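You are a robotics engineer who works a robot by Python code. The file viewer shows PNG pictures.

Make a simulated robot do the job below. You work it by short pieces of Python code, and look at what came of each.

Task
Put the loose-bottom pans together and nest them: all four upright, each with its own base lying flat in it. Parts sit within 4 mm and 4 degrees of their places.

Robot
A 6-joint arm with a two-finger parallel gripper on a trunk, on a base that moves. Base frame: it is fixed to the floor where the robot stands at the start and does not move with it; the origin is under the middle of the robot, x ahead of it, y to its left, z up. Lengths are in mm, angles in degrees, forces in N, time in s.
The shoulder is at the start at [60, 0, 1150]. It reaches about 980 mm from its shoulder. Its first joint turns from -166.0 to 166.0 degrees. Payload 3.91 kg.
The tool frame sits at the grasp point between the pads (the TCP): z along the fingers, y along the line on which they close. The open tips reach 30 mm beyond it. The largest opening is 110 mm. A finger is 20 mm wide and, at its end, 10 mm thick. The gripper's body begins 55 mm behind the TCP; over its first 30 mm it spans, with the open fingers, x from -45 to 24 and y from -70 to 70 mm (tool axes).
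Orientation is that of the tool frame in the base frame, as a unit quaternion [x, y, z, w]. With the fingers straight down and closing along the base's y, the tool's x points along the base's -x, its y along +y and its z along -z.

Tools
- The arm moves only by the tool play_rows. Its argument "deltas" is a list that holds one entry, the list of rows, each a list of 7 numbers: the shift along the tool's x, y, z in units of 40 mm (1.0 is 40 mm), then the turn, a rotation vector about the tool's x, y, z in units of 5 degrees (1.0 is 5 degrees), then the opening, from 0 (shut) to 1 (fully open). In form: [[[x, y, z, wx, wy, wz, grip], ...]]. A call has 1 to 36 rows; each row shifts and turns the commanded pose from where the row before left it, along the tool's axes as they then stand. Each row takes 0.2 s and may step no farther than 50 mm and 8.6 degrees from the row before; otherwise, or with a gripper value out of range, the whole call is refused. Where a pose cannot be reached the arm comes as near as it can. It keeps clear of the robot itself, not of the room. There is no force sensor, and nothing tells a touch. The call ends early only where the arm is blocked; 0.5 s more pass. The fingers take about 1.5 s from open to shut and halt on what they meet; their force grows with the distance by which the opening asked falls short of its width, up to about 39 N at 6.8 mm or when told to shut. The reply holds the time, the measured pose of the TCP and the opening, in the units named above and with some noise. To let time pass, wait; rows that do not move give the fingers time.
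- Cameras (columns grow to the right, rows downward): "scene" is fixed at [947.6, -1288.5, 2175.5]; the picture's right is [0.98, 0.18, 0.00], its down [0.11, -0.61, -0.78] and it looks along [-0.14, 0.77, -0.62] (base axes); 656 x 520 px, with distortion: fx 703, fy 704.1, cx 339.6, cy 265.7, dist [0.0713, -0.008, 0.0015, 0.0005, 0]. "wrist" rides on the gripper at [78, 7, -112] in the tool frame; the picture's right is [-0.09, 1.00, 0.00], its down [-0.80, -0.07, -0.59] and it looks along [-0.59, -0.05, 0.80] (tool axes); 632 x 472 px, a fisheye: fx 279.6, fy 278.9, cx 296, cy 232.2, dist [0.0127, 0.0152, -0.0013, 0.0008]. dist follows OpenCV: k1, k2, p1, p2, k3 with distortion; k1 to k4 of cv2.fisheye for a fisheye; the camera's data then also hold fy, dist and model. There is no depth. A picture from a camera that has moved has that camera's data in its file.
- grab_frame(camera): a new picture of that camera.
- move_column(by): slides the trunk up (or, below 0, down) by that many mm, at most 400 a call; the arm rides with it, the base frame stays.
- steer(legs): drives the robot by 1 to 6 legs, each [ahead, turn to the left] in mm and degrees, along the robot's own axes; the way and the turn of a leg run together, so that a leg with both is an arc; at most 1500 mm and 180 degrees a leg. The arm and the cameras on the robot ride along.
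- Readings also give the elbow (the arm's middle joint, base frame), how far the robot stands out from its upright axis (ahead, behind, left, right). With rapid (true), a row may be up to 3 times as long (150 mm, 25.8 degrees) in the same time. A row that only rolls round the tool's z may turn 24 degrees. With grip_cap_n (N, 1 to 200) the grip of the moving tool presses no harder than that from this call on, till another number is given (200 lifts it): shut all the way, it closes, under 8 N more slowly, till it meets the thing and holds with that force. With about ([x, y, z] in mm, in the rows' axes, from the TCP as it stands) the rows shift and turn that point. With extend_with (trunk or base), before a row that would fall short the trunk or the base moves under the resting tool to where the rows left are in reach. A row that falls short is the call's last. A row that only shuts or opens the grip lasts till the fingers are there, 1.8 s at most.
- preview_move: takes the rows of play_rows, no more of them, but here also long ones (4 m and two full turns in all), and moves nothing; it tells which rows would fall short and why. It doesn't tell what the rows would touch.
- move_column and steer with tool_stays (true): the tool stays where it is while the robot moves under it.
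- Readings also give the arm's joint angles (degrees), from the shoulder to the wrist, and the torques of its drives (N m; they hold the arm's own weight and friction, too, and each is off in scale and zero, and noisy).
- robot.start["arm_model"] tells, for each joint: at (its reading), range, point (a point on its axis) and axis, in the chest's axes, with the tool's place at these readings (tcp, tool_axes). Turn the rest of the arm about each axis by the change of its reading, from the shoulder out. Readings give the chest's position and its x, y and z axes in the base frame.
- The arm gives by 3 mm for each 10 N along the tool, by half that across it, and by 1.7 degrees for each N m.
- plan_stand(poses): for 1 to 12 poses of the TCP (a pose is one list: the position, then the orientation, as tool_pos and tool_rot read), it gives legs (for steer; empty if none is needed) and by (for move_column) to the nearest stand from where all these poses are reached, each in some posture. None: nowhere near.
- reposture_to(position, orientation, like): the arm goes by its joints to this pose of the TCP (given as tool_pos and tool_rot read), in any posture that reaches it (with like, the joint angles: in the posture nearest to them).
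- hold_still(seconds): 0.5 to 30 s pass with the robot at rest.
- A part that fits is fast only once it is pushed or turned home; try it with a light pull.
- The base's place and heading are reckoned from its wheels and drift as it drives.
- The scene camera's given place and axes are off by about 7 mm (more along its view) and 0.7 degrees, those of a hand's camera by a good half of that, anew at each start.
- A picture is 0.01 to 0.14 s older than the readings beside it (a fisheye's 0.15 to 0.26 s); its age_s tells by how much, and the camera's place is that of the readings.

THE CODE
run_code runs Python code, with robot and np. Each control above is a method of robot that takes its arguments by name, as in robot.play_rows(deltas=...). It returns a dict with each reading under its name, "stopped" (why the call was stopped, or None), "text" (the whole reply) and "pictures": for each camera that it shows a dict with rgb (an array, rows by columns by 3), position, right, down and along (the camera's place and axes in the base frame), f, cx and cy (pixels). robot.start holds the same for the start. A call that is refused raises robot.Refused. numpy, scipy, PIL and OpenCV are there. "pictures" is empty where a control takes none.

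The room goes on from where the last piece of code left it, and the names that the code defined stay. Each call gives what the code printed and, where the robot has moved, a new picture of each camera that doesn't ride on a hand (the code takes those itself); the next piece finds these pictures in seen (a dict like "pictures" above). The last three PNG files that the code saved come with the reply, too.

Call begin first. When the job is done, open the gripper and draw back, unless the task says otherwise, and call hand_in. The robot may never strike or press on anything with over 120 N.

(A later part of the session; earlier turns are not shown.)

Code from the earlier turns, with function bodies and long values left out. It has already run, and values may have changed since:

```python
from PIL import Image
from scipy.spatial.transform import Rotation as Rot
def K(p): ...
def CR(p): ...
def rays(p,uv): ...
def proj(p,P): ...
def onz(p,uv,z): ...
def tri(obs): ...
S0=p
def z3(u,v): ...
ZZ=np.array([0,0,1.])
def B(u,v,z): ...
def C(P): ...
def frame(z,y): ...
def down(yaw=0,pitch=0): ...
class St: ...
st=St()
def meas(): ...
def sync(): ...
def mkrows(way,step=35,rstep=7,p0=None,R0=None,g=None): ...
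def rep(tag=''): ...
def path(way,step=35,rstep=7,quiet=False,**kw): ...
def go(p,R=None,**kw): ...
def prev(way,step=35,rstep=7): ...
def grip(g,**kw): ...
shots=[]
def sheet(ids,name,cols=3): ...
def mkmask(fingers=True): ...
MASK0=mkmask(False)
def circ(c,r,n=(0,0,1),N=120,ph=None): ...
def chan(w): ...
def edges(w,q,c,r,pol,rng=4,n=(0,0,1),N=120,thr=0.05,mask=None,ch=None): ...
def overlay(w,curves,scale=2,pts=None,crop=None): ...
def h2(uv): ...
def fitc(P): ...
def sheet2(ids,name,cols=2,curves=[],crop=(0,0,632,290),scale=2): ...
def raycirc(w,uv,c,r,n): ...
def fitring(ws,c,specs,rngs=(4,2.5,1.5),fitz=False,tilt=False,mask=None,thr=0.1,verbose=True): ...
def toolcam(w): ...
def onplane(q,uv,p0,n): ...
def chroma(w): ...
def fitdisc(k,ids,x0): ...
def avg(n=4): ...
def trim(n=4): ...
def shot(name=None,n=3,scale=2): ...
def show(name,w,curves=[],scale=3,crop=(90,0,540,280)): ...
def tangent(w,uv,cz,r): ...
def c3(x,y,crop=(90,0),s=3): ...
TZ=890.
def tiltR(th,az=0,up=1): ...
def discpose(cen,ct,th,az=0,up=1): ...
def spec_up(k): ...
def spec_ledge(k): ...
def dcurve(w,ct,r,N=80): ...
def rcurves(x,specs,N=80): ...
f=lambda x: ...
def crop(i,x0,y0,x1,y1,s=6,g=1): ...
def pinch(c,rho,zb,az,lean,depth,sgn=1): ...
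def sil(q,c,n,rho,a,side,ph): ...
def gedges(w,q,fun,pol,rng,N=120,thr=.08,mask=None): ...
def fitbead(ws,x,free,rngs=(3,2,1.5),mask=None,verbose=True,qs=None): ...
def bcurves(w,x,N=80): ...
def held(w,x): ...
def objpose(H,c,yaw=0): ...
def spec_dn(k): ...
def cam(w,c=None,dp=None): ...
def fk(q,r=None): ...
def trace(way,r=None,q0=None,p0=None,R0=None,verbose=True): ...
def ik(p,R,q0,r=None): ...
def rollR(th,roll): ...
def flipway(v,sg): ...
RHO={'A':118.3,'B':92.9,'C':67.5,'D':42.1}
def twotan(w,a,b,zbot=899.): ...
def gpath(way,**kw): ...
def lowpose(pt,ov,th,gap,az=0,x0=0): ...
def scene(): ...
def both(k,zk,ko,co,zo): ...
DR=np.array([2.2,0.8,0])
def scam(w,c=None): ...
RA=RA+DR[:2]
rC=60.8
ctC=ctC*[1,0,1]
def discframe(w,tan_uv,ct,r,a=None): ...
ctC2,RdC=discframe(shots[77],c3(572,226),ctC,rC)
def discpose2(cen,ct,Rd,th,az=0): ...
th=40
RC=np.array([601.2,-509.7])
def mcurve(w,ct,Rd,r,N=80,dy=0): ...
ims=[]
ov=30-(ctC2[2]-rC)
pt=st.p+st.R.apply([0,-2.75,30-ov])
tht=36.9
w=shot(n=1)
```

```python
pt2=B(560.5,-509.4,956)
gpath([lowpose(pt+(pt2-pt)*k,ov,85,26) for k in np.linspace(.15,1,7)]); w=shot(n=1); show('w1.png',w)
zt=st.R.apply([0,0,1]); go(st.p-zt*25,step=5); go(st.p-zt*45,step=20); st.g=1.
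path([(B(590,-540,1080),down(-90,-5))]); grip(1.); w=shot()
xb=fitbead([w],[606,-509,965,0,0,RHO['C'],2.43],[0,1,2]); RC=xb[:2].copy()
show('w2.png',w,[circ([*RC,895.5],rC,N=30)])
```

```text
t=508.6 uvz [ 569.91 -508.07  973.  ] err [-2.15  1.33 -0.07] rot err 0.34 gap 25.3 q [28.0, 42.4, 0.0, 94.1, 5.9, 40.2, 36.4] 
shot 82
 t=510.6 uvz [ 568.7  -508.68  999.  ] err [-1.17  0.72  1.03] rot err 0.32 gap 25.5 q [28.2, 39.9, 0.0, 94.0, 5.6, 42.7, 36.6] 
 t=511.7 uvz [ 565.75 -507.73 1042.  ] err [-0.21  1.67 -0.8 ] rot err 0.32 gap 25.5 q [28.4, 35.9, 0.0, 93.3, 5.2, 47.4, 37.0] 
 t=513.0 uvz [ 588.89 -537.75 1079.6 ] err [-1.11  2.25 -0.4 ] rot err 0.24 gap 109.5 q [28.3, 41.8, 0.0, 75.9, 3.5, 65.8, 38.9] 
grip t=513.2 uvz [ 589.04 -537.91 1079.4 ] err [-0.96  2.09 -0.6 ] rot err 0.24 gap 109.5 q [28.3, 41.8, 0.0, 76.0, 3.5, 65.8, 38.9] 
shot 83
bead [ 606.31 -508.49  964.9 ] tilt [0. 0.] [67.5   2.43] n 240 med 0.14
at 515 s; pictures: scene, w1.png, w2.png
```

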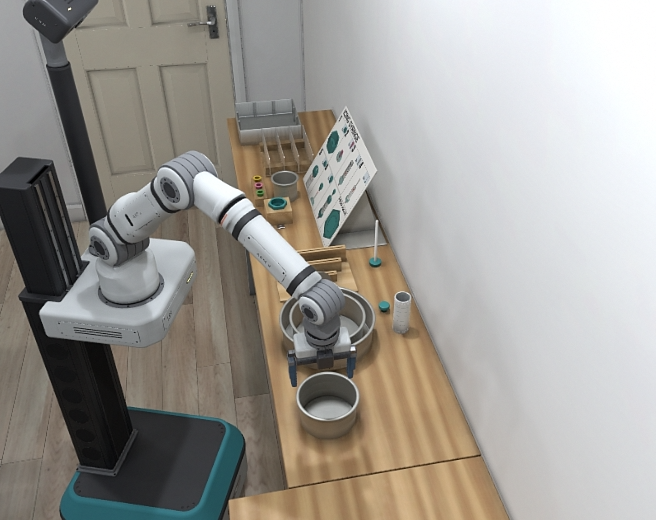

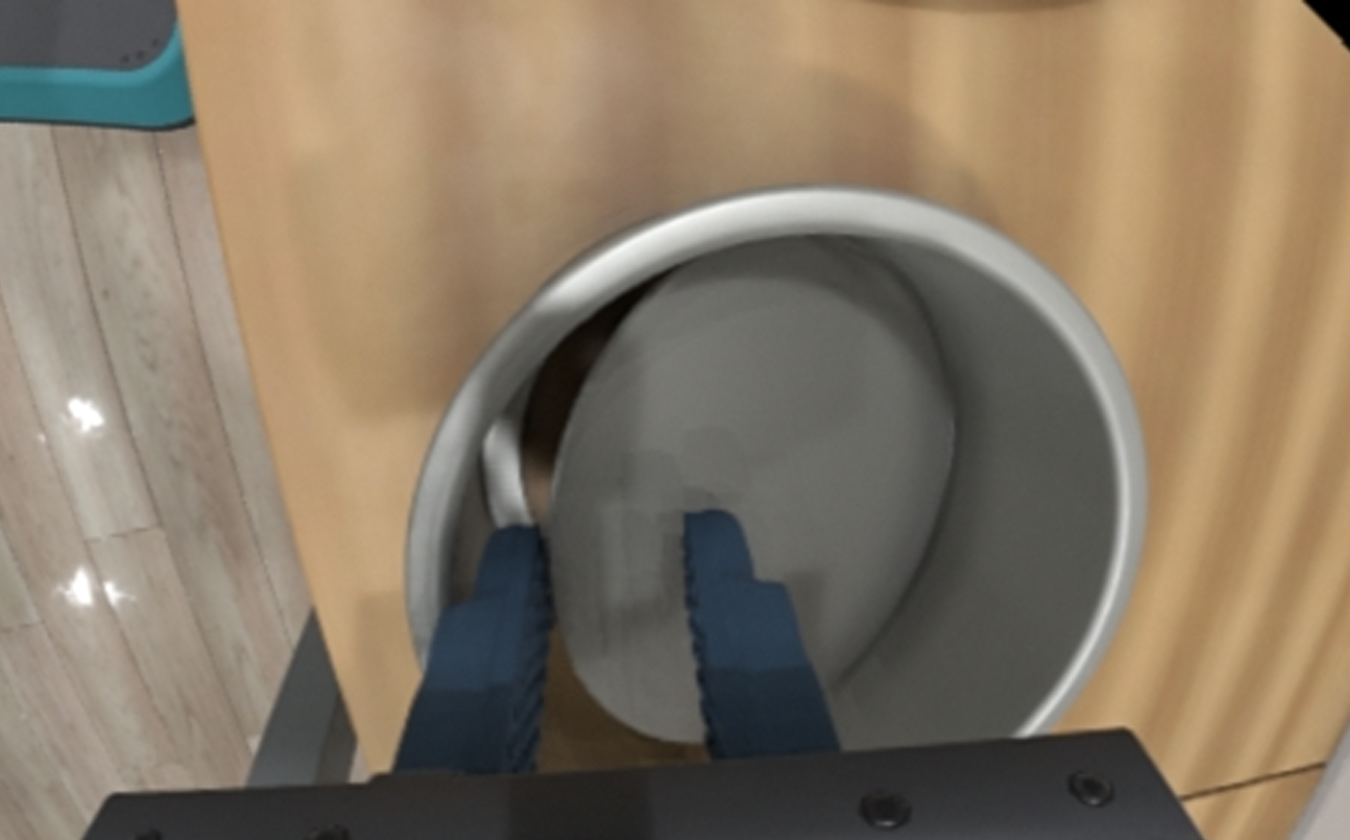

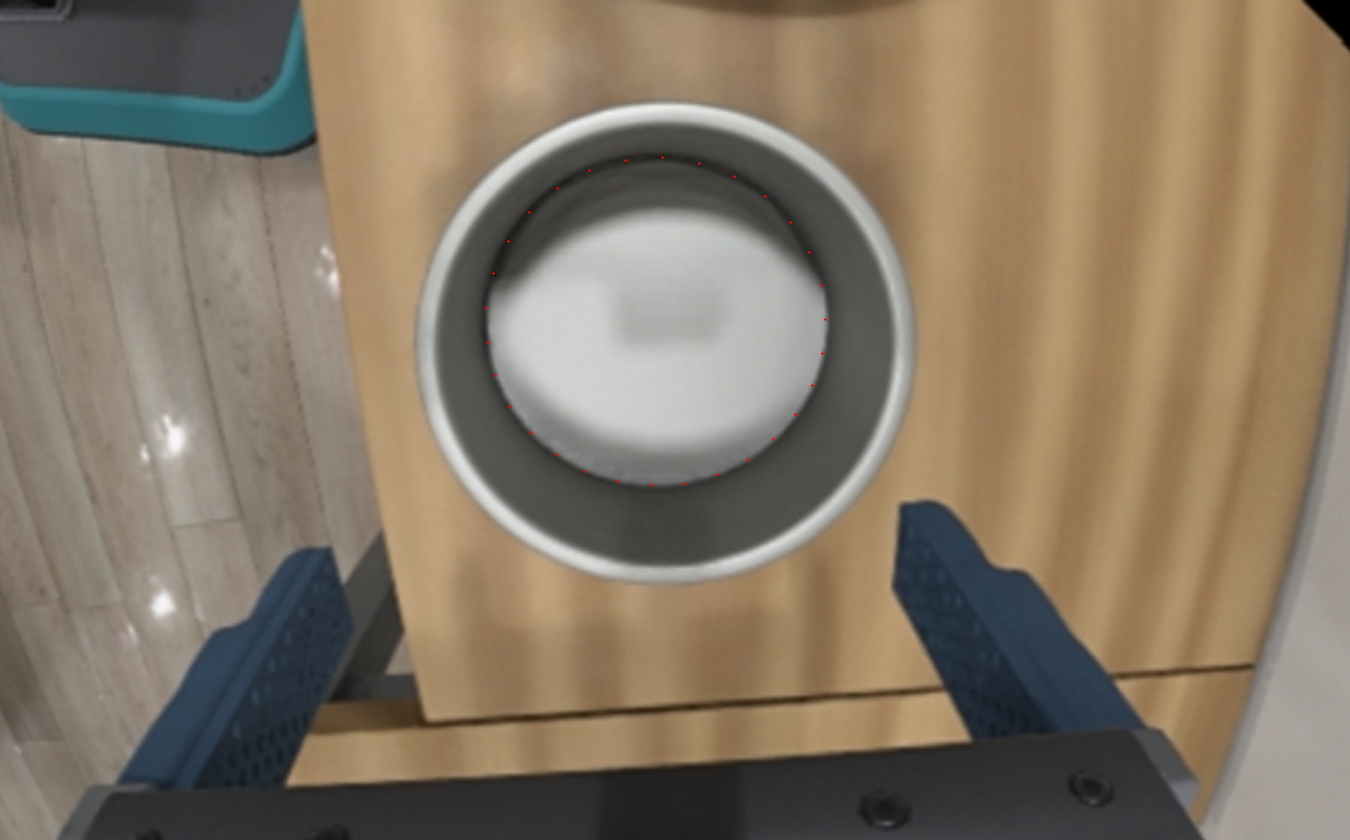

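```python
pg,Rg=pinch(RC,RHO['C'],965,180,11,28,sgn=-1); zt=Rg.apply([0,0,1]); st.g=0.3
path([(pg-zt*55,Rg)]); grip(0.3); trim(2); go(pg,Rg,step=10); grip(0.0)
go(pg+ZZ*20,Rg,step=4); w=shot(); sc=scene()
xs_=fitbead([sc],[*RC,985,0,0,RHO['C'],2.43],[0,1,2,3,4],rngs=(5,3,2))
xw=fitbead([w,sc],xs_,[0,1,2,3,4],rngs=(8,5,3,2),mask=MASK0)
HC=held(w,xw)
way=[objpose(HC,(*RC,1080)),objpose(HC,(*RA,1080))]
trace(way+[objpose(HC,(*RA,975))]); path(way,step=14,rstep=2); trim(2); go(*objpose(HC,(*RA,1000)),step=8); trim(2)
w,xi,xo=both('C',1000,'B',RA,970)
```

```text
t=516.1 uvz [ 526.76 -506.63 1019.9 ] err [-1.17  1.86 -1.05] rot err 0.37 gap 32.6 q [33.1, 33.6, 0.0, 102.5, 14.4, 38.0, 24.7] 
grip t=516.3 uvz [ 527.   -506.83 1019.8 ] err [-0.93  1.65 -1.15] rot err 0.37 gap 32.6 q [33.0, 33.6, 0.0, 102.5, 14.4, 38.0, 24.8] 
trim [-0.84  1.62 -1.2 ] [-0.35 -0.08 -0.06]
 t=519.5 uvz [ 538.03 -509.65  968.8 ] err [-0.39 -1.17  1.84] rot err 0.28 gap 32.6 q [32.5, 39.8, 0.0, 101.2, 16.6, 33.7, 22.8] 
grip t=520.2 uvz [ 538.22 -509.73  968.9 ] err [-0.21 -1.24  1.94] rot err 0.28 gap 8.2 q [32.5, 39.8, 0.0, 101.2, 16.6, 33.6, 22.9] 
 t=521.5 uvz [ 537.44 -509.53  988.3 ] err [-0.99 -1.04  1.34] rot err 0.29 gap 8.1 q [32.4, 38.0, 0.0, 100.7, 15.3, 36.0, 24.4] 
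shot 84
bead [ 605.3  -509.51  983.82] tilt [ 1.35 -0.29] [67.5   2.43] n 205 med 0.14
bead [ 605.01 -509.58  983.84] tilt [ 0.95 -0.16] [67.5   2.43] n 322 med 0.2
[ 539. -509. 1083.] [32. 30.  0. 98. 13. 46. 28.] margin 47 dq 4 wrist [ 497. -509. 1284.]
[ 587. -255. 1083.] [  5.  14.   0. 123.  10.  33.  56.] margin 24 dq 5 wrist [ 545. -255. 1284.]
[ 587. -255.  978.] [  5.  27.   0. 126.  18.  17.  47.] margin 21 dq 5 wrist [ 545. -255. 1179.]
 t=528.7 uvz [ 587.09 -256.5  1084.6 ] err [-0.23 -1.89  1.36] rot err 0.14 gap 8.1 q [5.6, 14.2, 0.0, 122.5, 10.0, 33.2, 55.3] 
trim [-0.1  -1.84  1.76] [ 0.13 -0.03 -0.  ]
 t=532.7 uvz [ 587.82 -252.17 1003.5 ] err [0.5  2.44 0.26] rot err 0.14 gap 8.1 q [5.2, 23.2, 0.0, 125.9, 15.2, 21.1, 49.8] 
trim [0.52 2.21 0.41] [ 0.13 -0.03 -0.  ]
shot 85
bead [ 654.02 -261.31 1005.39] tilt [0.61 0.04] [67.5   2.43] n 205 med 0.18
bead [ 654.15 -260.66 1004.94] tilt [ 0.87 -0.24] [67.5   2.43] n 237 med 0.22
bead [ 654.75 -255.06  968.82] tilt [0. 0.] [92.9   2.43] n 280 med 0.23
at 536 s; pictures: scene, w1.png
```

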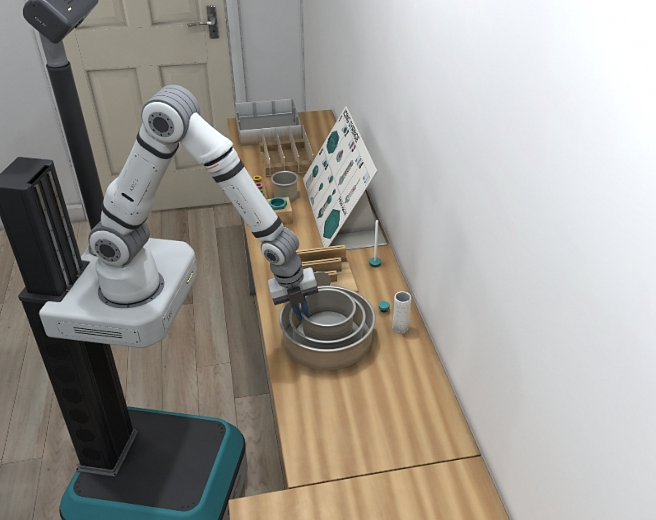

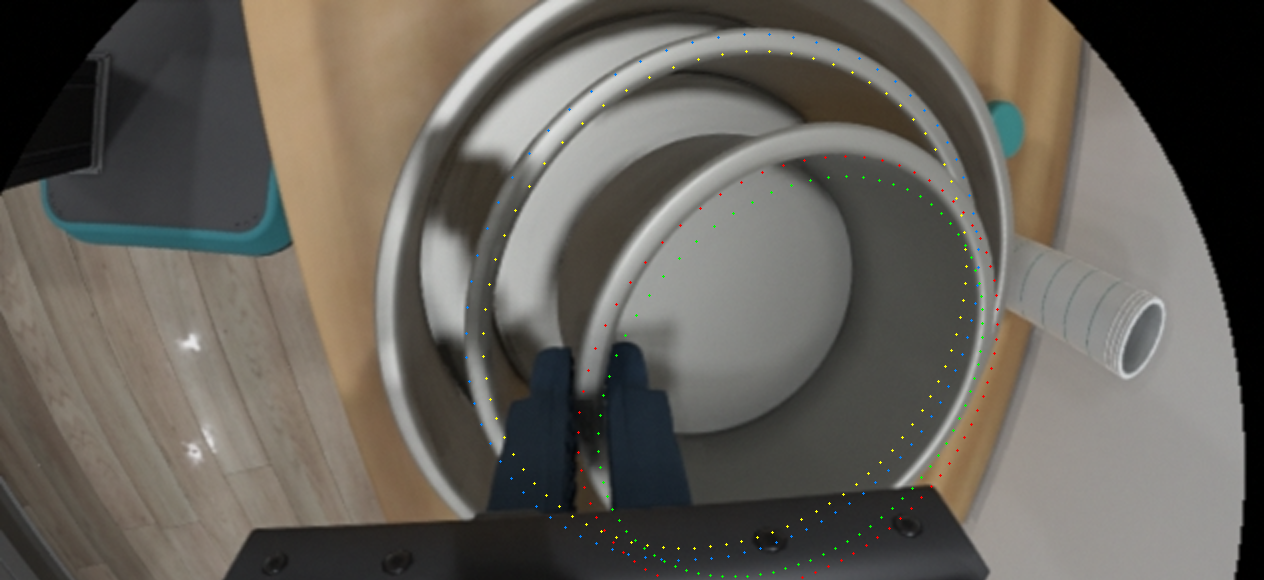

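```python
sc=scene()
xi=fitbead([w,sc],[*RA,1000,0,0,RHO['C'],2.43],[0,1,2,3,4],rngs=(6,4,3,2),mask=MASK0)
xi2=fitbead([w],[*RA,1000,0,0,RHO['C'],2.43],[0,1,2],rngs=(6,4,3,2),mask=MASK0)
xo=fitbead([w],[*RA,970,0,0,RHO['B'],2.43],[0,1,2],rngs=(4,3,2),mask=MASK0)
xa=fitbead([w],[*RA,965,0,0,RHO['A'],2.43],[0,1,2],rngs=(4,3,2),mask=MASK0)
show('w1.png',w,bcurves(w,xi)+bcurves(w,xo),crop=(0,0,632,290),scale=2)
```

```text
bead [ 655.22 -255.14  999.31] tilt [-0.19 -0.22] [67.5   2.43] n 309 med 0.24
bead [ 655.21 -255.03  999.46] tilt [0. 0.] [67.5   2.43] n 108 med 0.36
bead [ 654.92 -254.67  970.08] tilt [0. 0.] [92.9   2.43] n 97 med 0.85
bead [ 654.64 -254.35  964.88] tilt [0. 0.] [118.3    2.43] n 106 med 0.32
at 536 s; pictures: w1.png
```

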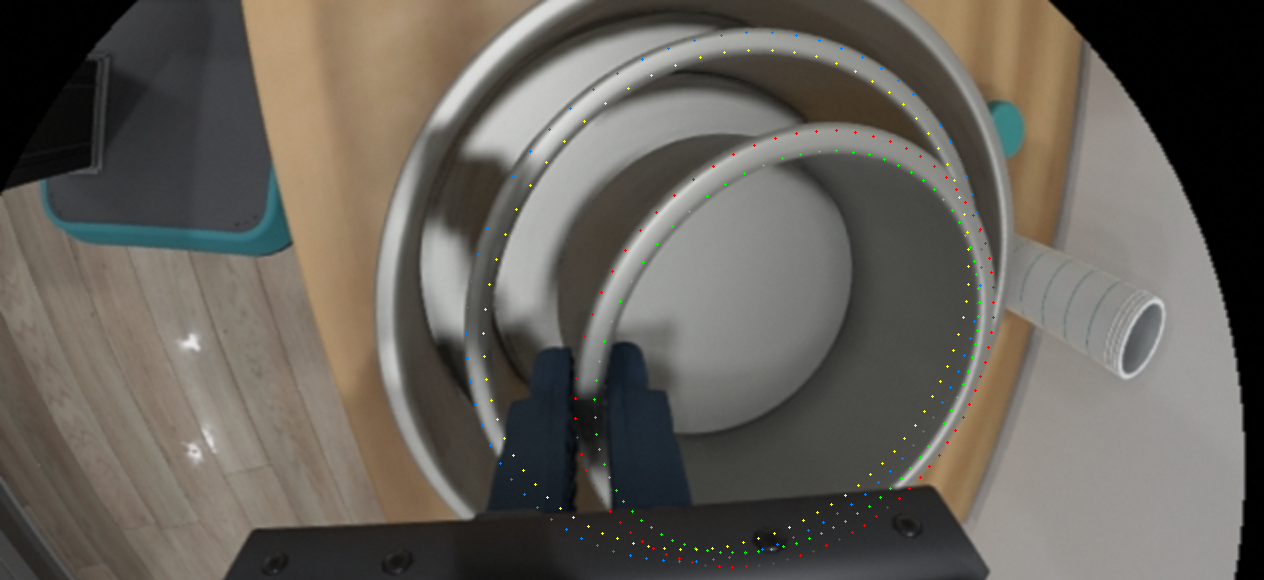

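```python
go(*objpose(HC,(*RA,982)),step=5); trim(2)
for z in (977,974.3):
    go(*objpose(HC,(*RA,z)),step=2); print(st.r['joint torques'])
grip(0.135); zt=st.R.apply([0,0,1]); go(st.p-zt*40,step=6); go(st.p-zt*30,step=20); st.g=1
path([(B(645,-275,1110),down(-90,-8))]); grip(1); w1=shot()
def nestfit(ws,ks='ABC'):
    return {k:fitbead(ws,[*RA,965+5*'ABCD'.index(k),0,0,RHO[k],2.6],[0,1,2]) for k in ks}
xs_=nestfit([w1])
show('w1.png',w1,[circ([*xs_['C'][:2],905.5],rC,N=30)])
```

```text
t=536.7 uvz [ 589.35 -255.67  985.9 ] err [ 2.03 -1.06  0.66] rot err 0.14 gap 8.1 q [5.6, 25.7, 0.0, 126.0, 17.3, 18.6, 47.3] 
trim [ 1.94 -1.03  0.86] [ 0.13 -0.03 -0.  ]
 t=539.1 uvz [ 585.7  -254.56  979.9 ] err [-1.62  0.05 -0.34] rot err 0.16 gap 8.1 q [5.6, 26.2, 0.0, 126.5, 18.3, 17.6, 46.2] 
[-0.29, -17.62, 0.62, -5.63, 0.19, -0.43, -0.11]
 t=539.8 uvz [ 585.73 -254.46  977.1 ] err [-1.58  0.14 -0.44] rot err 0.49 gap 8.1 q [5.3, 26.4, 0.0, 126.8, 17.7, 16.6, 46.9] 
[-0.42, -17.42, 0.72, -5.36, 0.13, -0.53, -0.11]
grip t=540.5 uvz [ 586.16 -254.74  977.5 ] err [-1.15 -0.14 -0.04] rot err 0.40 gap 14.9 q [5.3, 26.4, 0.0, 126.7, 17.5, 16.8, 47.1] 
 t=542.4 uvz [ 578.27 -254.87 1017.3 ] err [-0.86 -0.26  0.61] rot err 0.40 gap 14.9 q [5.8, 20.8, 0.0, 127.1, 13.8, 21.8, 50.6] 
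 t=543.3 uvz [ 572.4  -253.96 1046.  ] err [-0.59  0.65 -0.06] rot err 0.40 gap 14.9 q [6.1, 16.5, 0.0, 127.1, 11.8, 26.0, 52.6] 
 t=544.6 uvz [ 645.71 -275.18 1111.4 ] err [ 0.71 -0.18  1.4 ] rot err 0.49 gap 95.5 q [5.1, 24.8, 0.0, 100.4, 7.9, 58.6, 59.4] 
grip t=544.9 uvz [ 644.   -274.61 1111.6 ] err [-1.    0.39  1.6 ] rot err 0.50 gap 110.0 q [5.1, 24.7, 0.0, 100.6, 8.0, 58.4, 59.3] 
shot 86
bead [ 654.45 -255.2   965.46] tilt [0. 0.] [118.3   2.6] n 219 med 0.13
bead [ 654.8  -255.3   970.03] tilt [0. 0.] [92.9  2.6] n 234 med 0.34
bead [ 653.42 -255.28  974.28] tilt [0. 0.] [67.5  2.6] n 237 med 0.24
at 546 s; pictures: scene, w1.png
```

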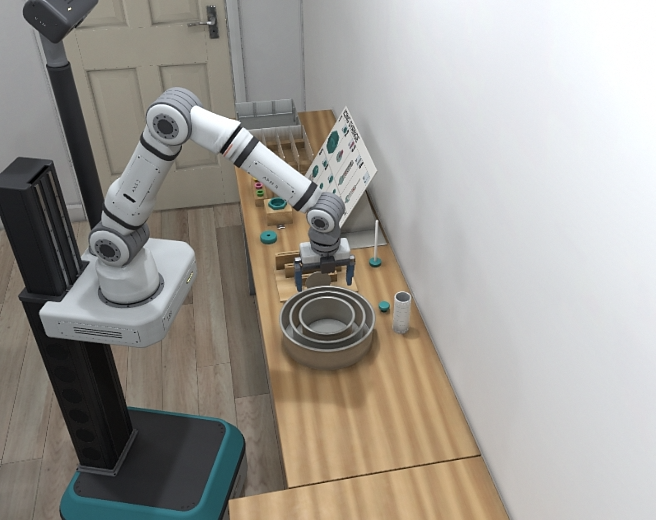

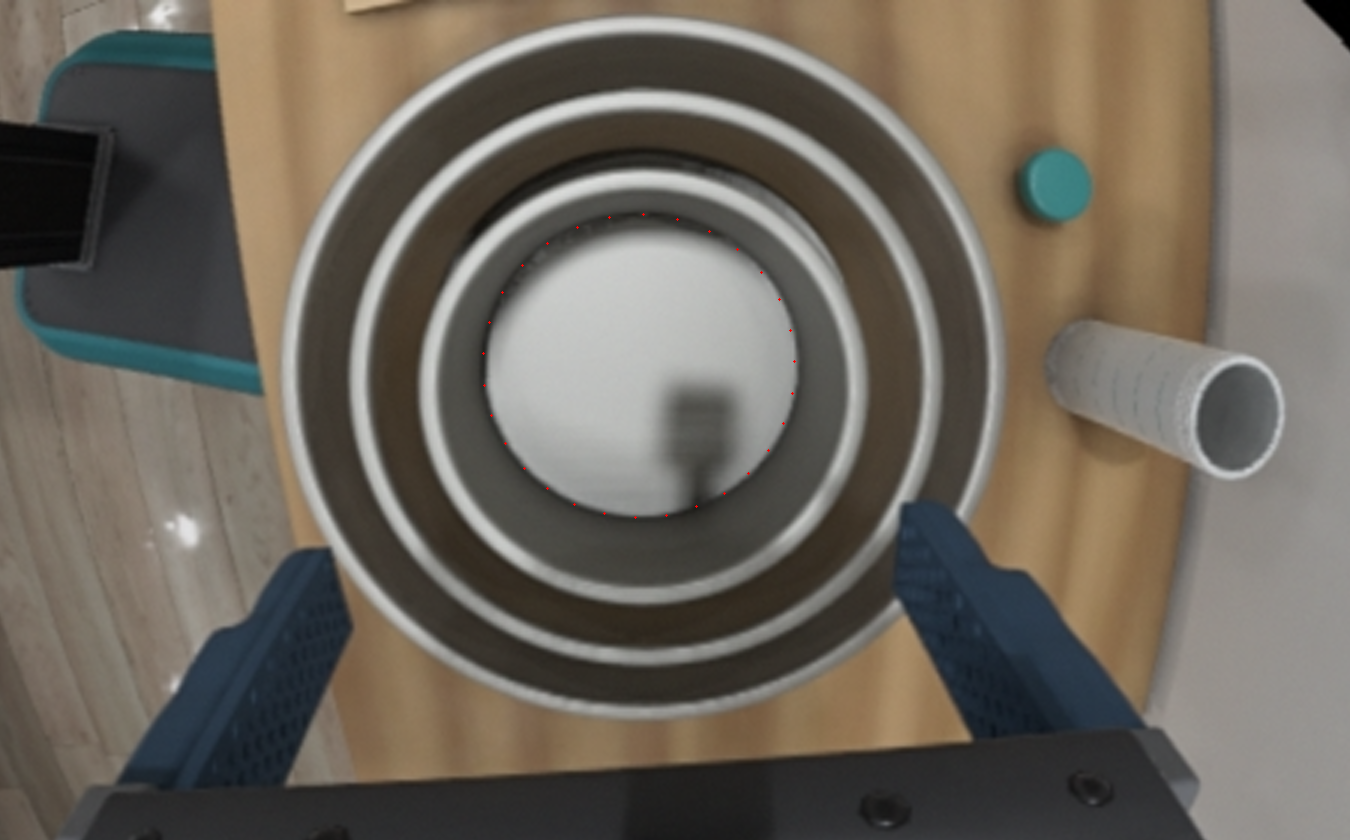

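```python
way=[(B(600,-200,1180),down(-45)),(B(560,100,1200),down(0)),(B(560,420,1180),down(0)),(B(600,425,1090),down(0,-5))]
trace(way); path(way); w1=shot()
xb=fitbead([w1],[645.7,431,965,0,0,RHO['D'],2.6],[0,1,2],rngs=(6,4,2.5,1.5)); RD=xb[:2].copy()
print('hex',C(tri([(cam(shots[19]),h2((481,314))),(cam(shots[20]),h2((410,931-580))),(cam(shots[17]),h2((982,226)))])[0]))
print('hexblock corner',C(tri([(cam(shots[19]),h2((541,357))),(cam(shots[20]),h2((493,984-580))),(cam(shots[17]),h2((1007,276)))])[0]))
print('card',C(tri([(cam(shots[19]),h2((748,398))),(cam(shots[20]),h2((757,1025-580))),(cam(shots[0]),h2((1047,346)))])[0]),C(tri([(cam(shots[0]),h2((1128,596))),(scam(S0),z3(378,78))])[0]))
show('w1.png',w1,bcurves(w1,xb),crop=(0,0,632,290),scale=2)
```

```text
[ 600. -200. 1180.] [ -4.  10.   0. 110.  -0.  60.  28.] margin 37 dq 5 wrist [ 600. -200. 1385.]
[ 560.  100. 1200.] [-45.   6.   0. 112.  -0.  62.  24.] margin 31 dq 5 wrist [ 560.  100. 1405.]
[ 560.  420. 1180.] [-73.  34.   0.  73.  -0.  73.  52.] margin 37 dq 6 wrist [ 560.  420. 1385.]
[ 600.  425. 1090.] [-69.  45.   0.  69.   4.  70.  47.] margin 44 dq 4 wrist [ 618.  425. 1294.]
 t=552.7 uvz [ 596.43  424.55 1087.9 ] err [-3.57 -0.45 -2.1 ] rot err 0.24 gap 110.0 q [-69.5, 44.6, 0.0, 69.3, 3.8, 69.6, 46.7] 
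shot 87
bead [643.52 429.92 966.73] tilt [0. 0.] [42.1  2.6] n 180 med 0.36
hex [602.42 315.77 944.86]
hexblock corner [642.85 354.49 941.29]
card [716.87 524.34 899.86] [ 870.17  524.87 1154.25]
at 554 s; pictures: scene, w1.png
```

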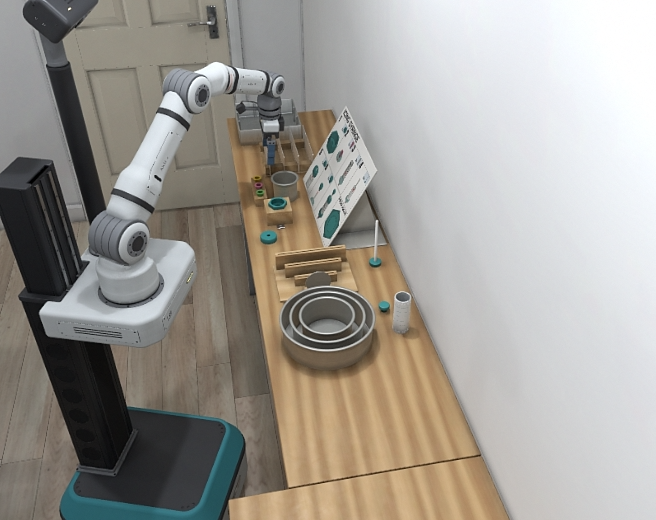

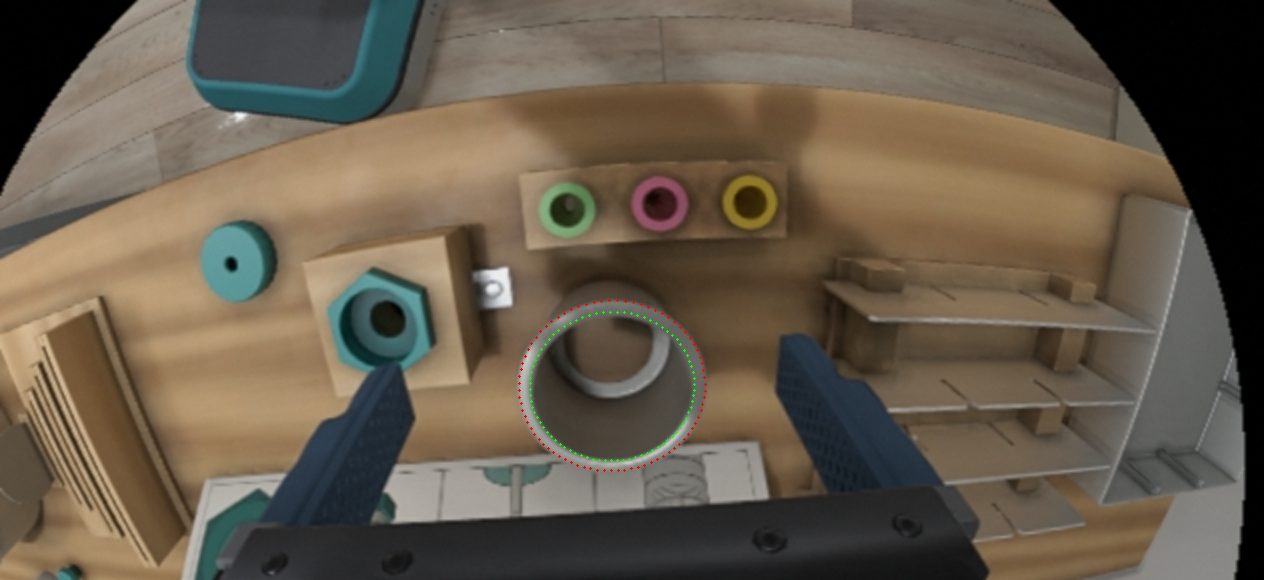

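```python
xb=fitbead([w1],[*RD,965,0,0,RHO['D'],2.6],[0,1]); RD=xb[:2].copy()
st.g=0.96; go(B(*RD,1020),down(0)); trim(2); w=shot(n=1); xb=fitbead([w],[*RD,965,0,0,RHO['D'],2.6],[0,1]); RD=xb[:2].copy()
go(B(*RD,980),step=8); grip(0.0,grip_cap_n=20); go(B(*RD,1080),step=10)
w=shot(n=1); xw=fitbead([w],[*RD,1065,0,0,RHO['D'],2.6],[0,1,2],mask=MASK0); show('w1.png',w,bcurves(w,xw))
way=[(B(580,400,1130),down(0)),(B(560,100,1130),down(0)),(B(600,-250,1130),down(0)),(B(610,-510,1130),down(0)),(B(610,-510,1000),down(0))]
trace(way); path(way,step=25); trim(2)
w=shot(n=1); xw=fitbead([w],[610,-510,985,0,0,RHO['D'],2.6],[0,1,2],mask=MASK0); show('w2.png',w,bcurves(w,xw))
```

```text
bead [644.42 429.6  965.  ] tilt [0. 0.] [42.1  2.6] n 193 med 0.47
 t=555.2 uvz [ 643.13  429.44 1020.2 ] err [-1.28 -0.16  0.2 ] rot err 0.33 gap 106.2 q [-68.0, 52.6, 0.0, 65.2, 0.0, 62.5, 46.7] 
trim [-1.23 -0.02 -0.25] [-0.18  0.27  0.03]
shot 88
bead [644.76 431.26 965.  ] tilt [0. 0.] [42.1  2.6] n 142 med 0.56
 t=558.6 uvz [645.49 430.24 977.3 ] err [ 0.73 -1.02 -2.7 ] rot err 0.42 gap 106.2 q [-68.1, 55.7, 0.0, 66.0, -0.5, 58.4, 47.0] 
grip t=560.0 uvz [645.9  430.19 977.1 ] err [ 1.14 -1.07 -2.9 ] rot err 0.44 gap 90.6 q [-68.0, 55.4, 0.0, 66.5, -0.2, 57.7, 46.7] 
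 t=562.5 uvz [ 644.1   432.72 1077.4 ] err [-0.66  1.46 -2.6 ] rot err 0.41 gap 90.6 q [-68.2, 49.0, 0.0, 62.7, -0.2, 68.0, 46.9] 
shot 89
bead [ 643.01  432.09 1064.12] tilt [0. 0.] [42.1  2.6] n 86 med 0.37
[ 580.  400. 1130.] [-70.  36.   0.  78.  -0.  66.  49.] margin 48 dq 5 wrist [ 580.  400. 1335.]
[ 560.  100. 1130.] [-45.  10.   0. 119.   0.  51.  23.] margin 28 dq 7 wrist [ 560.  100. 1335.]
[ 600. -250. 1130.] [  2.  16.   0. 111.   0.  53. -23.] margin 25 dq 5 wrist [ 600. -250. 1335.]
[ 610. -510. 1130.] [ 24.  36.   0.  78.   0.  66. -45.] margin 39 dq 6 wrist [ 610. -510. 1335.]
[ 610. -510. 1000.] [ 24.  45.   0.  84.   0.  51. -45.] margin 53 dq 4 wrist [ 610. -510. 1205.]
 t=573.5 uvz [ 610.06 -509.2   995.8 ] err [ 0.06  0.8  -4.2 ] rot err 0.37 gap 90.6 q [24.0, 44.8, 0.0, 84.5, 0.2, 50.4, -45.5] 
trim [-0.05  0.79 -3.7 ] [-0.29 -0.3   0.05]
shot 90
bead [ 609.28 -508.92  988.19] tilt [0. 0.] [42.1  2.6] n 102 med 0.35
at 576 s; pictures: scene, w1.png, w2.png
```

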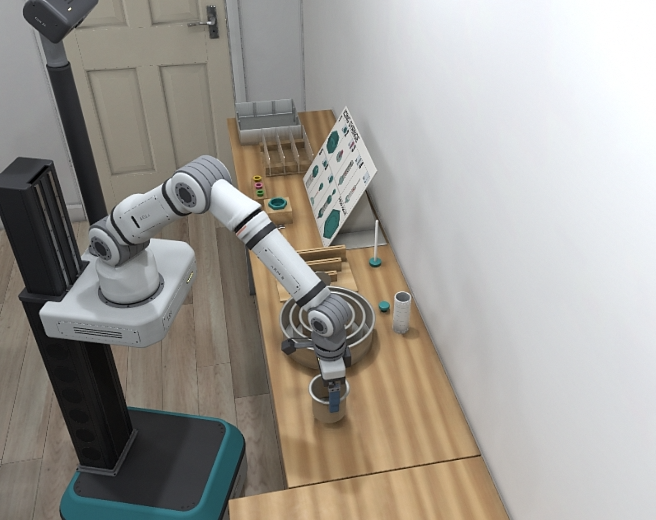

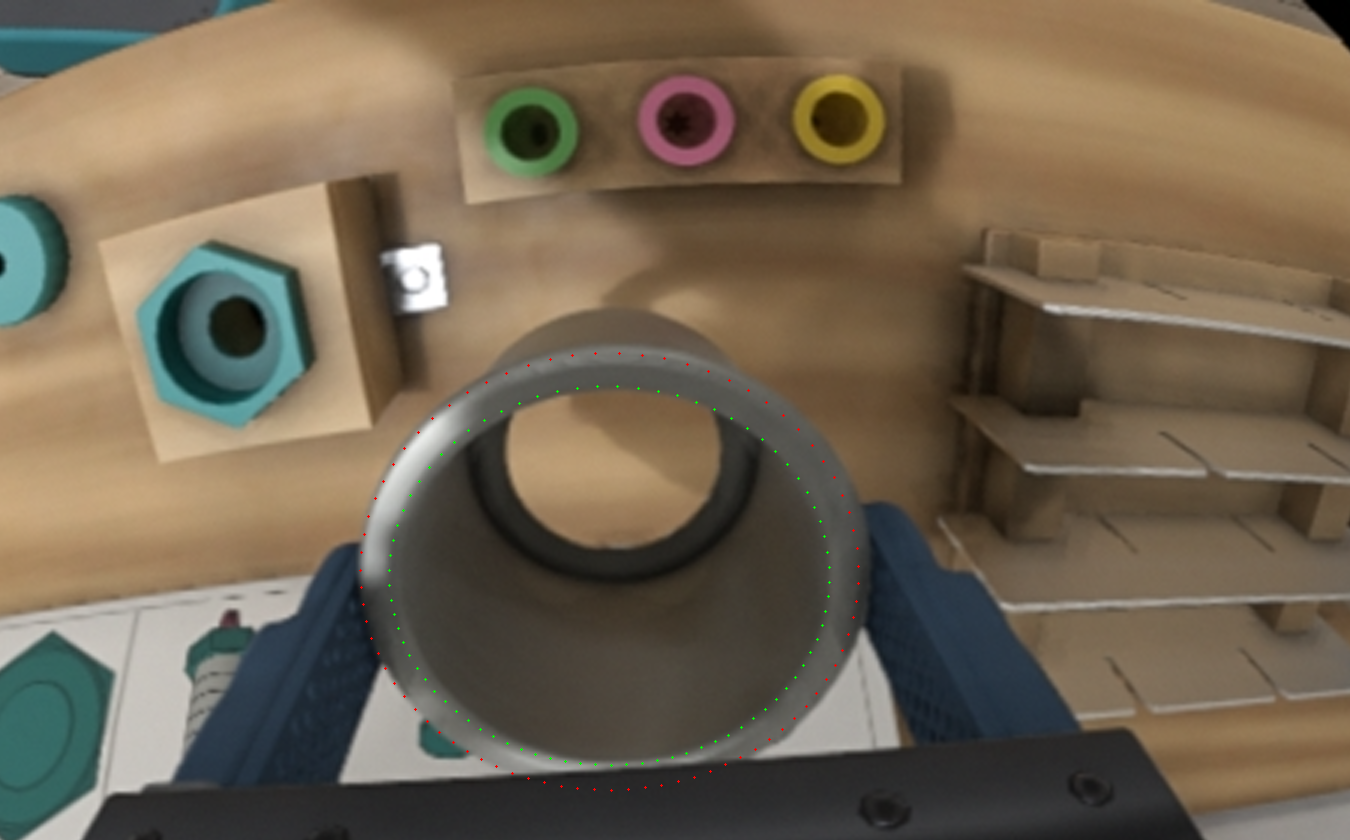

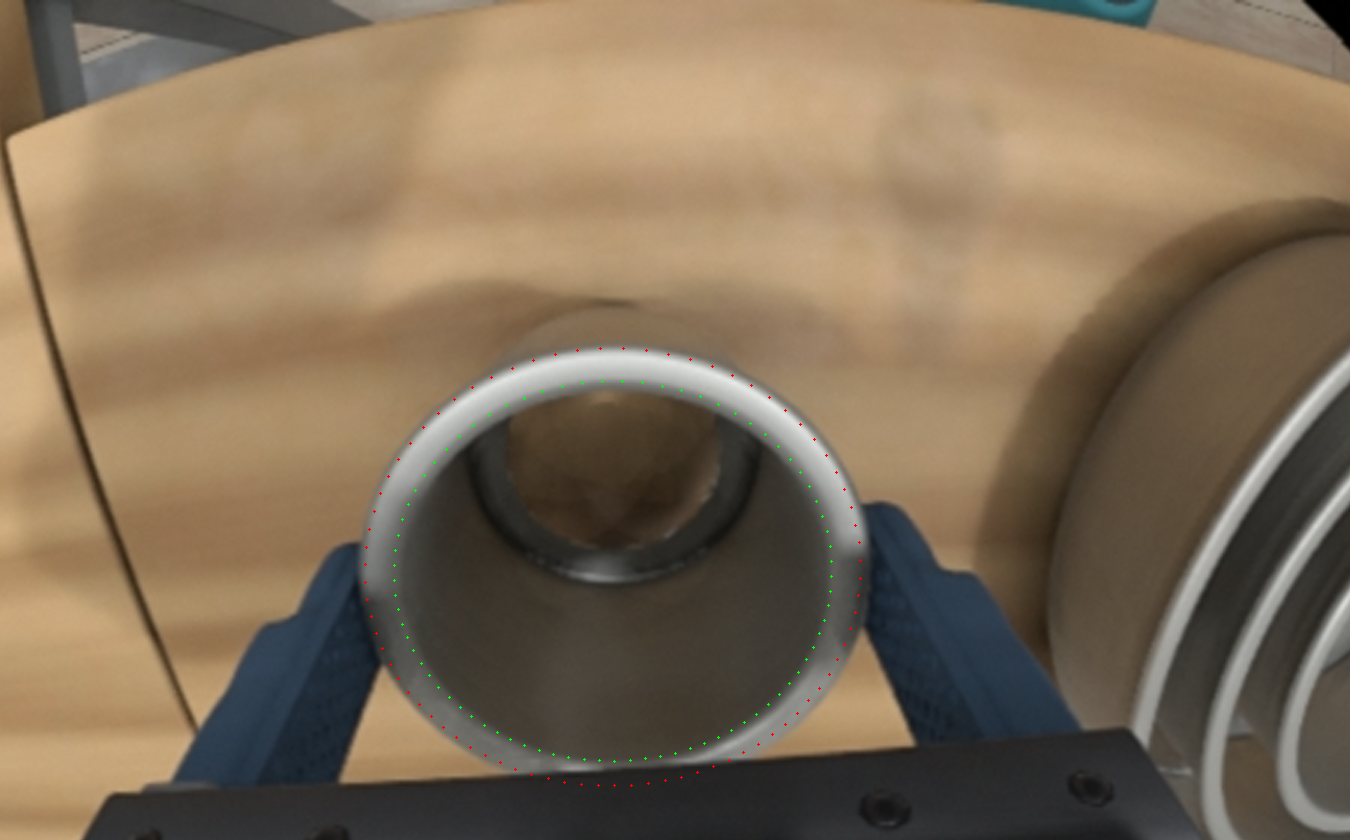

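```python
go(B(610,-510,984),step=5); go(B(610,-510,976.5),step=2); grip(1.0); go(B(610,-510,1060),step=12)
go(B(590,-510,1070),down(0,-5)); w1=shot()
xb=fitbead([w1],[610,-510,965,0,0,RHO['D'],3.0],[0,1,2]); xl=fitring([w1],[*xb[:2],TZ],spec_ledge('D'),fitz=True); RD=xb[:2].copy()
show('w1.png',w1,bcurves(w1,xb)+rcurves(xl,spec_ledge('D')))
ud,vd=661.6+DR[0],-77.8+DR[1]
way=[(B(600,-400,1120),down(0)),(B(ud,vd,1100),down(0)),(B(ud,vd,1020),down(0))]
path(way); trim(2); w2=shot(); show('w2.png',w2,[circ([ud,vd,934.5],35.4,(0,1,0),N=30)],scale=5,crop=(200,70,400,250))
```

```text
t=576.8 uvz [ 610.22 -510.99  986.7 ] err [ 0.22 -0.99  2.7 ] rot err 0.42 gap 90.6 q [24.2, 46.0, 0.0, 84.1, 0.3, 50.2, -45.8] 
 t=577.9 uvz [ 610.69 -509.24  977.5 ] err [0.69 0.76 1.  ] rot err 0.52 gap 90.6 q [24.2, 46.7, 0.0, 84.3, 0.3, 49.4, -45.8] 
grip t=578.7 uvz [ 611.07 -509.38  977.8 ] err [1.07 0.62 1.3 ] rot err 0.52 gap 110.0 q [24.2, 46.7, 0.0, 84.2, 0.3, 49.5, -45.8] 
 t=580.5 uvz [ 612.09 -509.25 1062.9 ] err [2.09 0.75 2.9 ] rot err 0.42 gap 110.0 q [24.1, 40.3, 0.0, 81.5, 0.3, 58.5, -45.6] 
 t=581.2 uvz [ 592.1  -508.18 1070.3 ] err [2.1  1.82 0.3 ] rot err 0.17 gap 110.0 q [24.0, 39.3, 0.0, 82.0, -3.8, 62.2, -43.5] 
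shot 91
bead [ 607.23 -509.42  963.57] tilt [0. 0.] [42.1  3. ] n 222 med 0.29
ring [ 607.02 -509.47  890.76] tilt [0. 0.] n 188 med 0.24
 t=586.5 uvz [ 663.85  -77.89 1024.9 ] err [ 0.05 -0.89  4.9 ] rot err 0.35 gap 110.0 q [-20.1, 28.0, 0.0, 111.4, 0.1, 40.8, -1.2] 
trim [ 0.54 -0.87  5.1 ] [ 0.04  0.23 -0.08]
shot 92
at 589 s; pictures: scene, w1.png, w2.png
```

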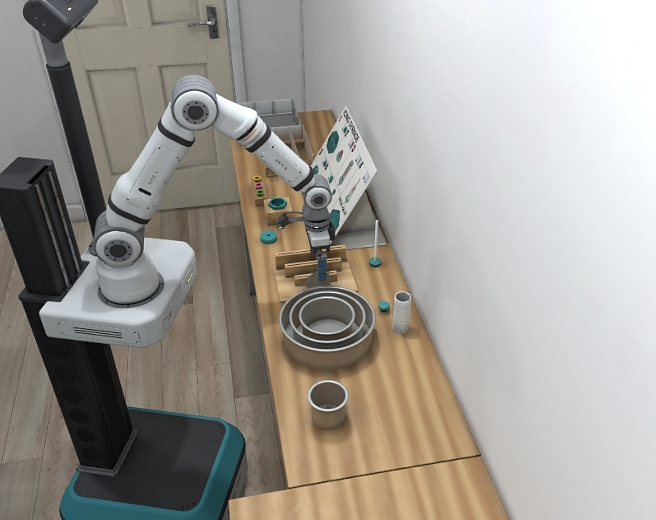

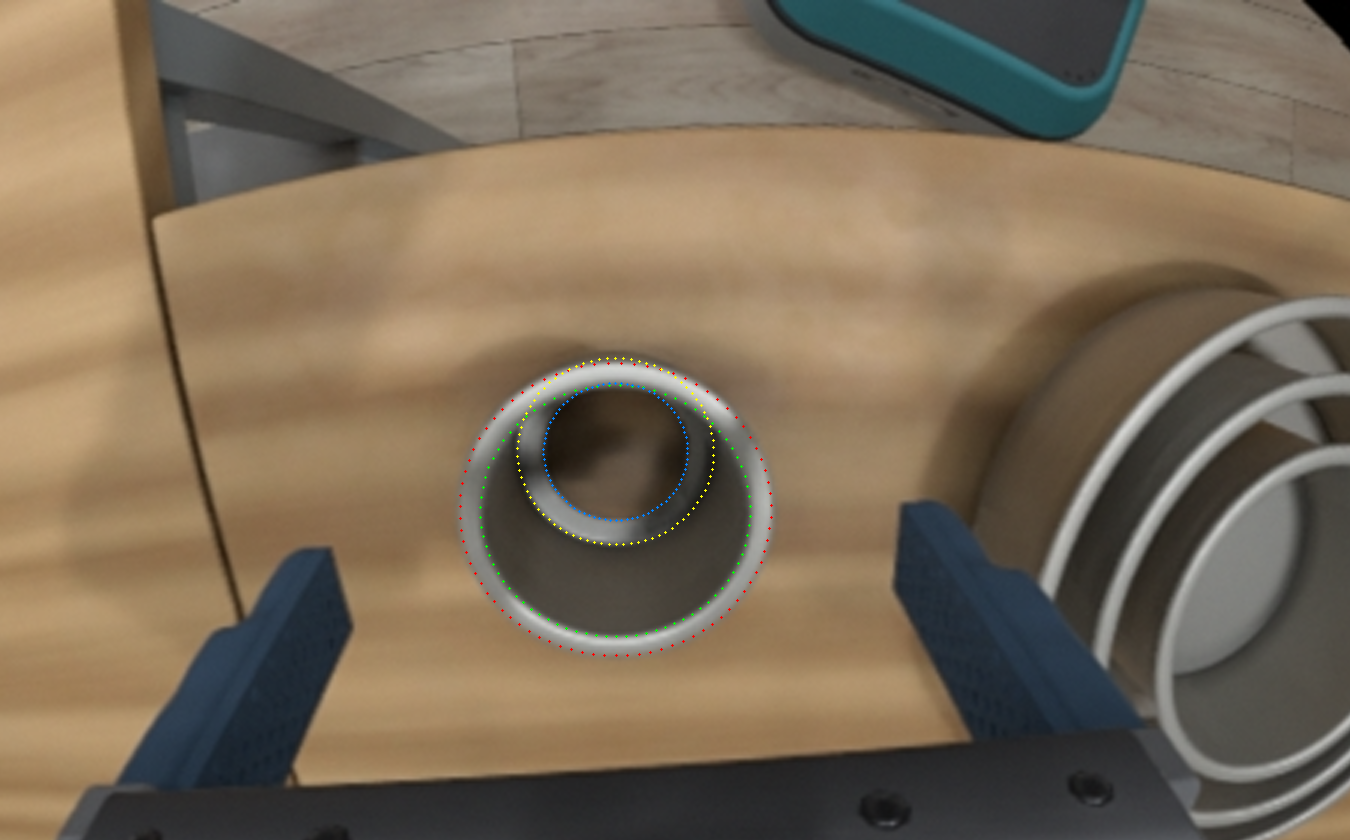

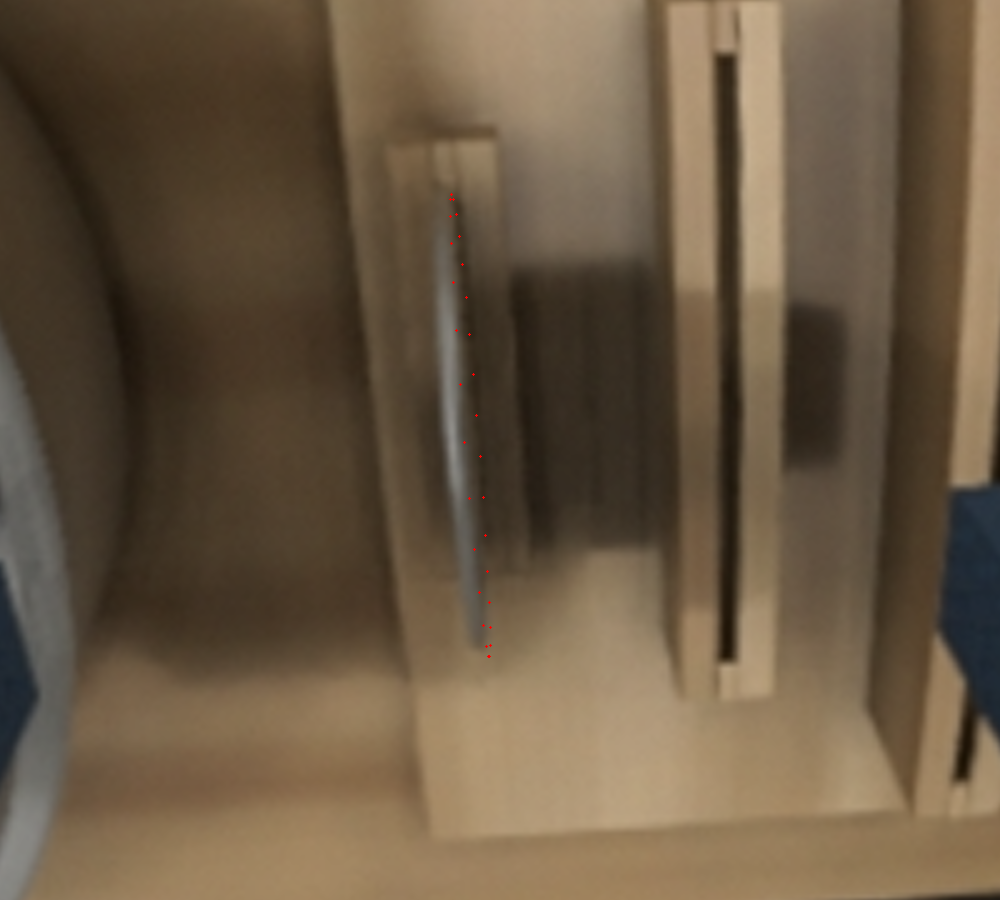

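```python
c5=lambda x,y: c3(x,y,(200,70),5)
print(twotan(w2,c5(447,190),c5(480,651)))
print('holder top',C(tri([(cam(shots[92]),c5(497,139)),(cam(shots[75]),c3(499,285)),(cam(shots[54]),c3(414,275))])[0]))
st.g=0.8
go(B(ud,vd+5,1030),down(0)); go(B(ud,vd+5,1030),down(-90)); go(B(ud,vd+5,1010)); grip(0.8); trim(2); w3=shot()
show('w1.png',w3,[circ([663.2,-78.3,934.5],35.4,(0,1,0.035),N=30)],scale=5,crop=(200,70,400,250))
```

```text
(np.float64(662.965543616806), np.float64(35.23097864404572), np.float64(934.2309786440458))
holder top [624.89 -69.47 904.19]
 t=590.5 uvz [ 664.17  -71.58 1027.8 ] err [ 0.37  0.42 -2.2 ] rot err 0.26 gap 89.9 q [-21.0, 27.3, 0.0, 111.7, 0.0, 40.7, -0.3] 
 t=593.5 uvz [ 666.36  -70.93 1028.5 ] err [ 2.56  1.07 -1.5 ] rot err 0.48 gap 87.4 q [-20.9, 27.5, 0.0, 111.6, 0.2, 40.6, 89.6] 
 t=594.2 uvz [ 664.02  -70.87 1007.3 ] err [ 0.22  1.13 -2.7 ] rot err 0.38 gap 87.4 q [-21.0, 29.5, 0.0, 112.2, 0.2, 38.0, 89.6] 
grip t=594.4 uvz [ 664.37  -70.8  1007.1 ] err [ 0.57  1.2  -2.9 ] rot err 0.38 gap 87.4 q [-21.0, 29.4, 0.0, 112.2, 0.2, 38.0, 89.5] 
trim [ 0.33  1.14 -2.6 ] [ 0.1  -0.35  0.11]
shot 93
at 598 s; pictures: scene, w1.png
```

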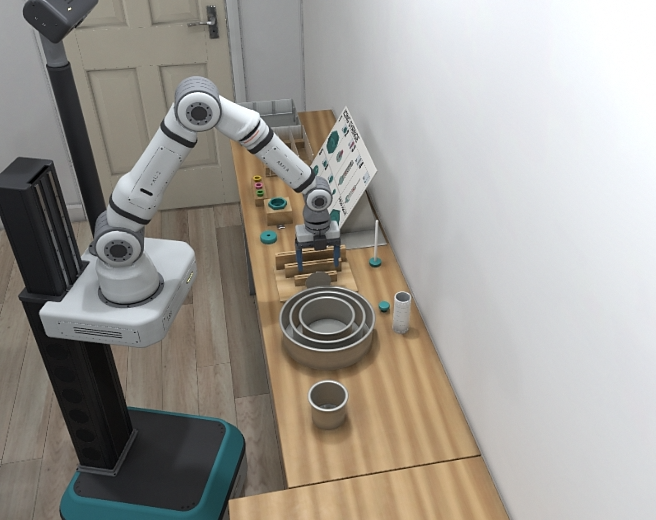

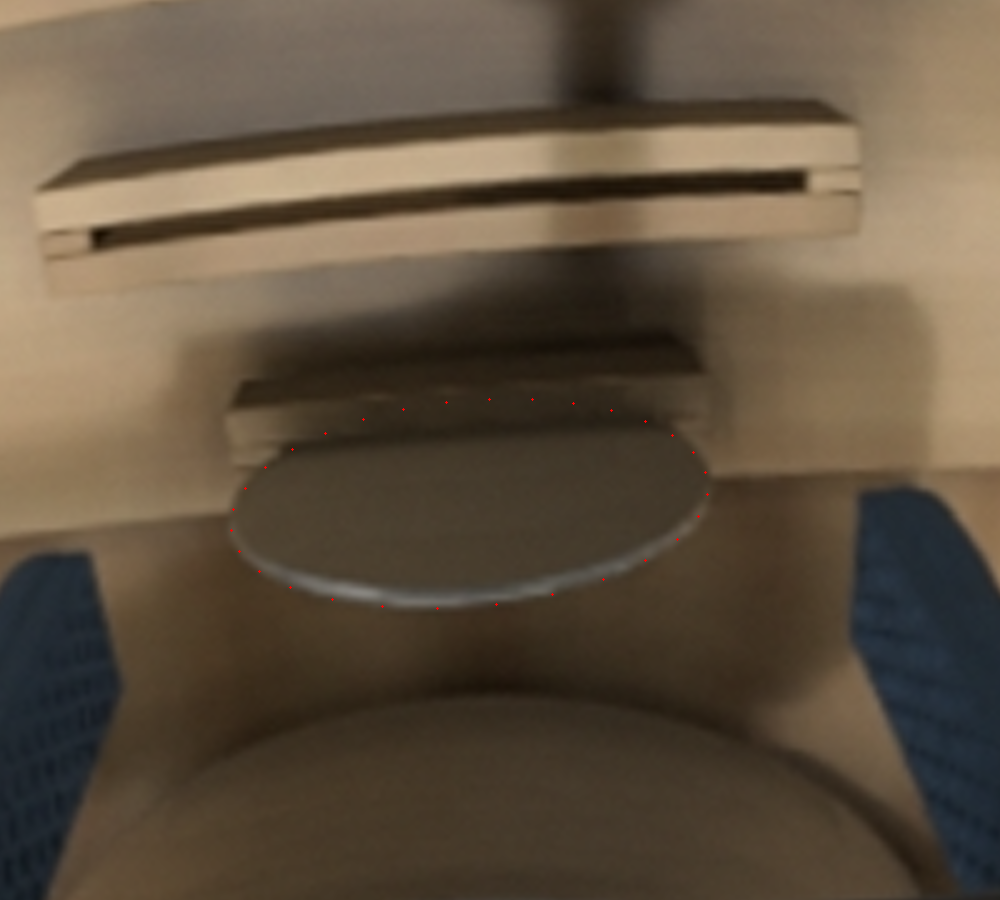

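```python
X_,e_=tri([(cam(shots[92]),c5(497,139)),(cam(shots[93]),c5(228,408))]); print('holder top',C(X_),e_)
assert C(X_)[2]<920
rD=35.3
go(B(663.3,-72.8,965),step=8); trim(2); go(B(663.3,-72.8,955.5),step=3)
grip(0.0,grip_cap_n=15); pg,Rg=avg(2); print(C(pg),st.r['finger_gap'])
w=shot(n=1); show('w1.png',w,[circ([663.3,-77.9,934.5],rD,(0,1,0.035),N=30)],scale=4,crop=(180,90,420,280))
go(B(663.3,-72.8,985),step=4); go(B(663.3,-72.8,1060),step=12)
w=shot(n=1); show('w2.png',w,scale=4,crop=(180,90,420,280)); print(st.r['finger_gap'])
```

```text
holder top [624.34 -69.92 910.94] [array([-0.35,  0.37]), array([-0.37, -0.32])]
 t=599.2 uvz [665.04 -72.67 966.3 ] err [1.74 0.13 1.3 ] rot err 0.23 gap 87.4 q [-20.7, 34.2, 0.0, 112.5, 0.4, 33.4, 89.0] 
trim [1.83 0.1  1.15] [ 0.19  0.13 -0.05]
 t=601.7 uvz [662.05 -72.89 955.4 ] err [-1.25 -0.09 -0.1 ] rot err 0.23 gap 87.4 q [-20.7, 35.2, 0.0, 113.0, 0.4, 31.9, 89.0] 
grip t=603.1 uvz [661.88 -73.04 955.7 ] err [-1.42 -0.24  0.2 ] rot err 0.26 gap 70.4 q [-20.8, 35.2, 0.0, 113.0, -0.3, 32.0, 89.6] 
[661.98 -73.08 955.7 ] 70.4
shot 94
 t=606.6 uvz [663.01 -72.09 983.6 ] err [-0.29  0.71 -1.4 ] rot err 0.23 gap 70.4 q [-20.9, 31.9, 0.0, 112.8, -0.2, 35.4, 89.7] 
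 t=608.3 uvz [ 661.06  -72.4  1058.7 ] err [-2.24  0.4  -1.3 ] rot err 0.23 gap 70.4 q [-20.9, 24.4, 0.0, 110.6, -0.2, 45.2, 89.6] 
shot 95
70.4
at 609 s; pictures: scene, w1.png, w2.png
```

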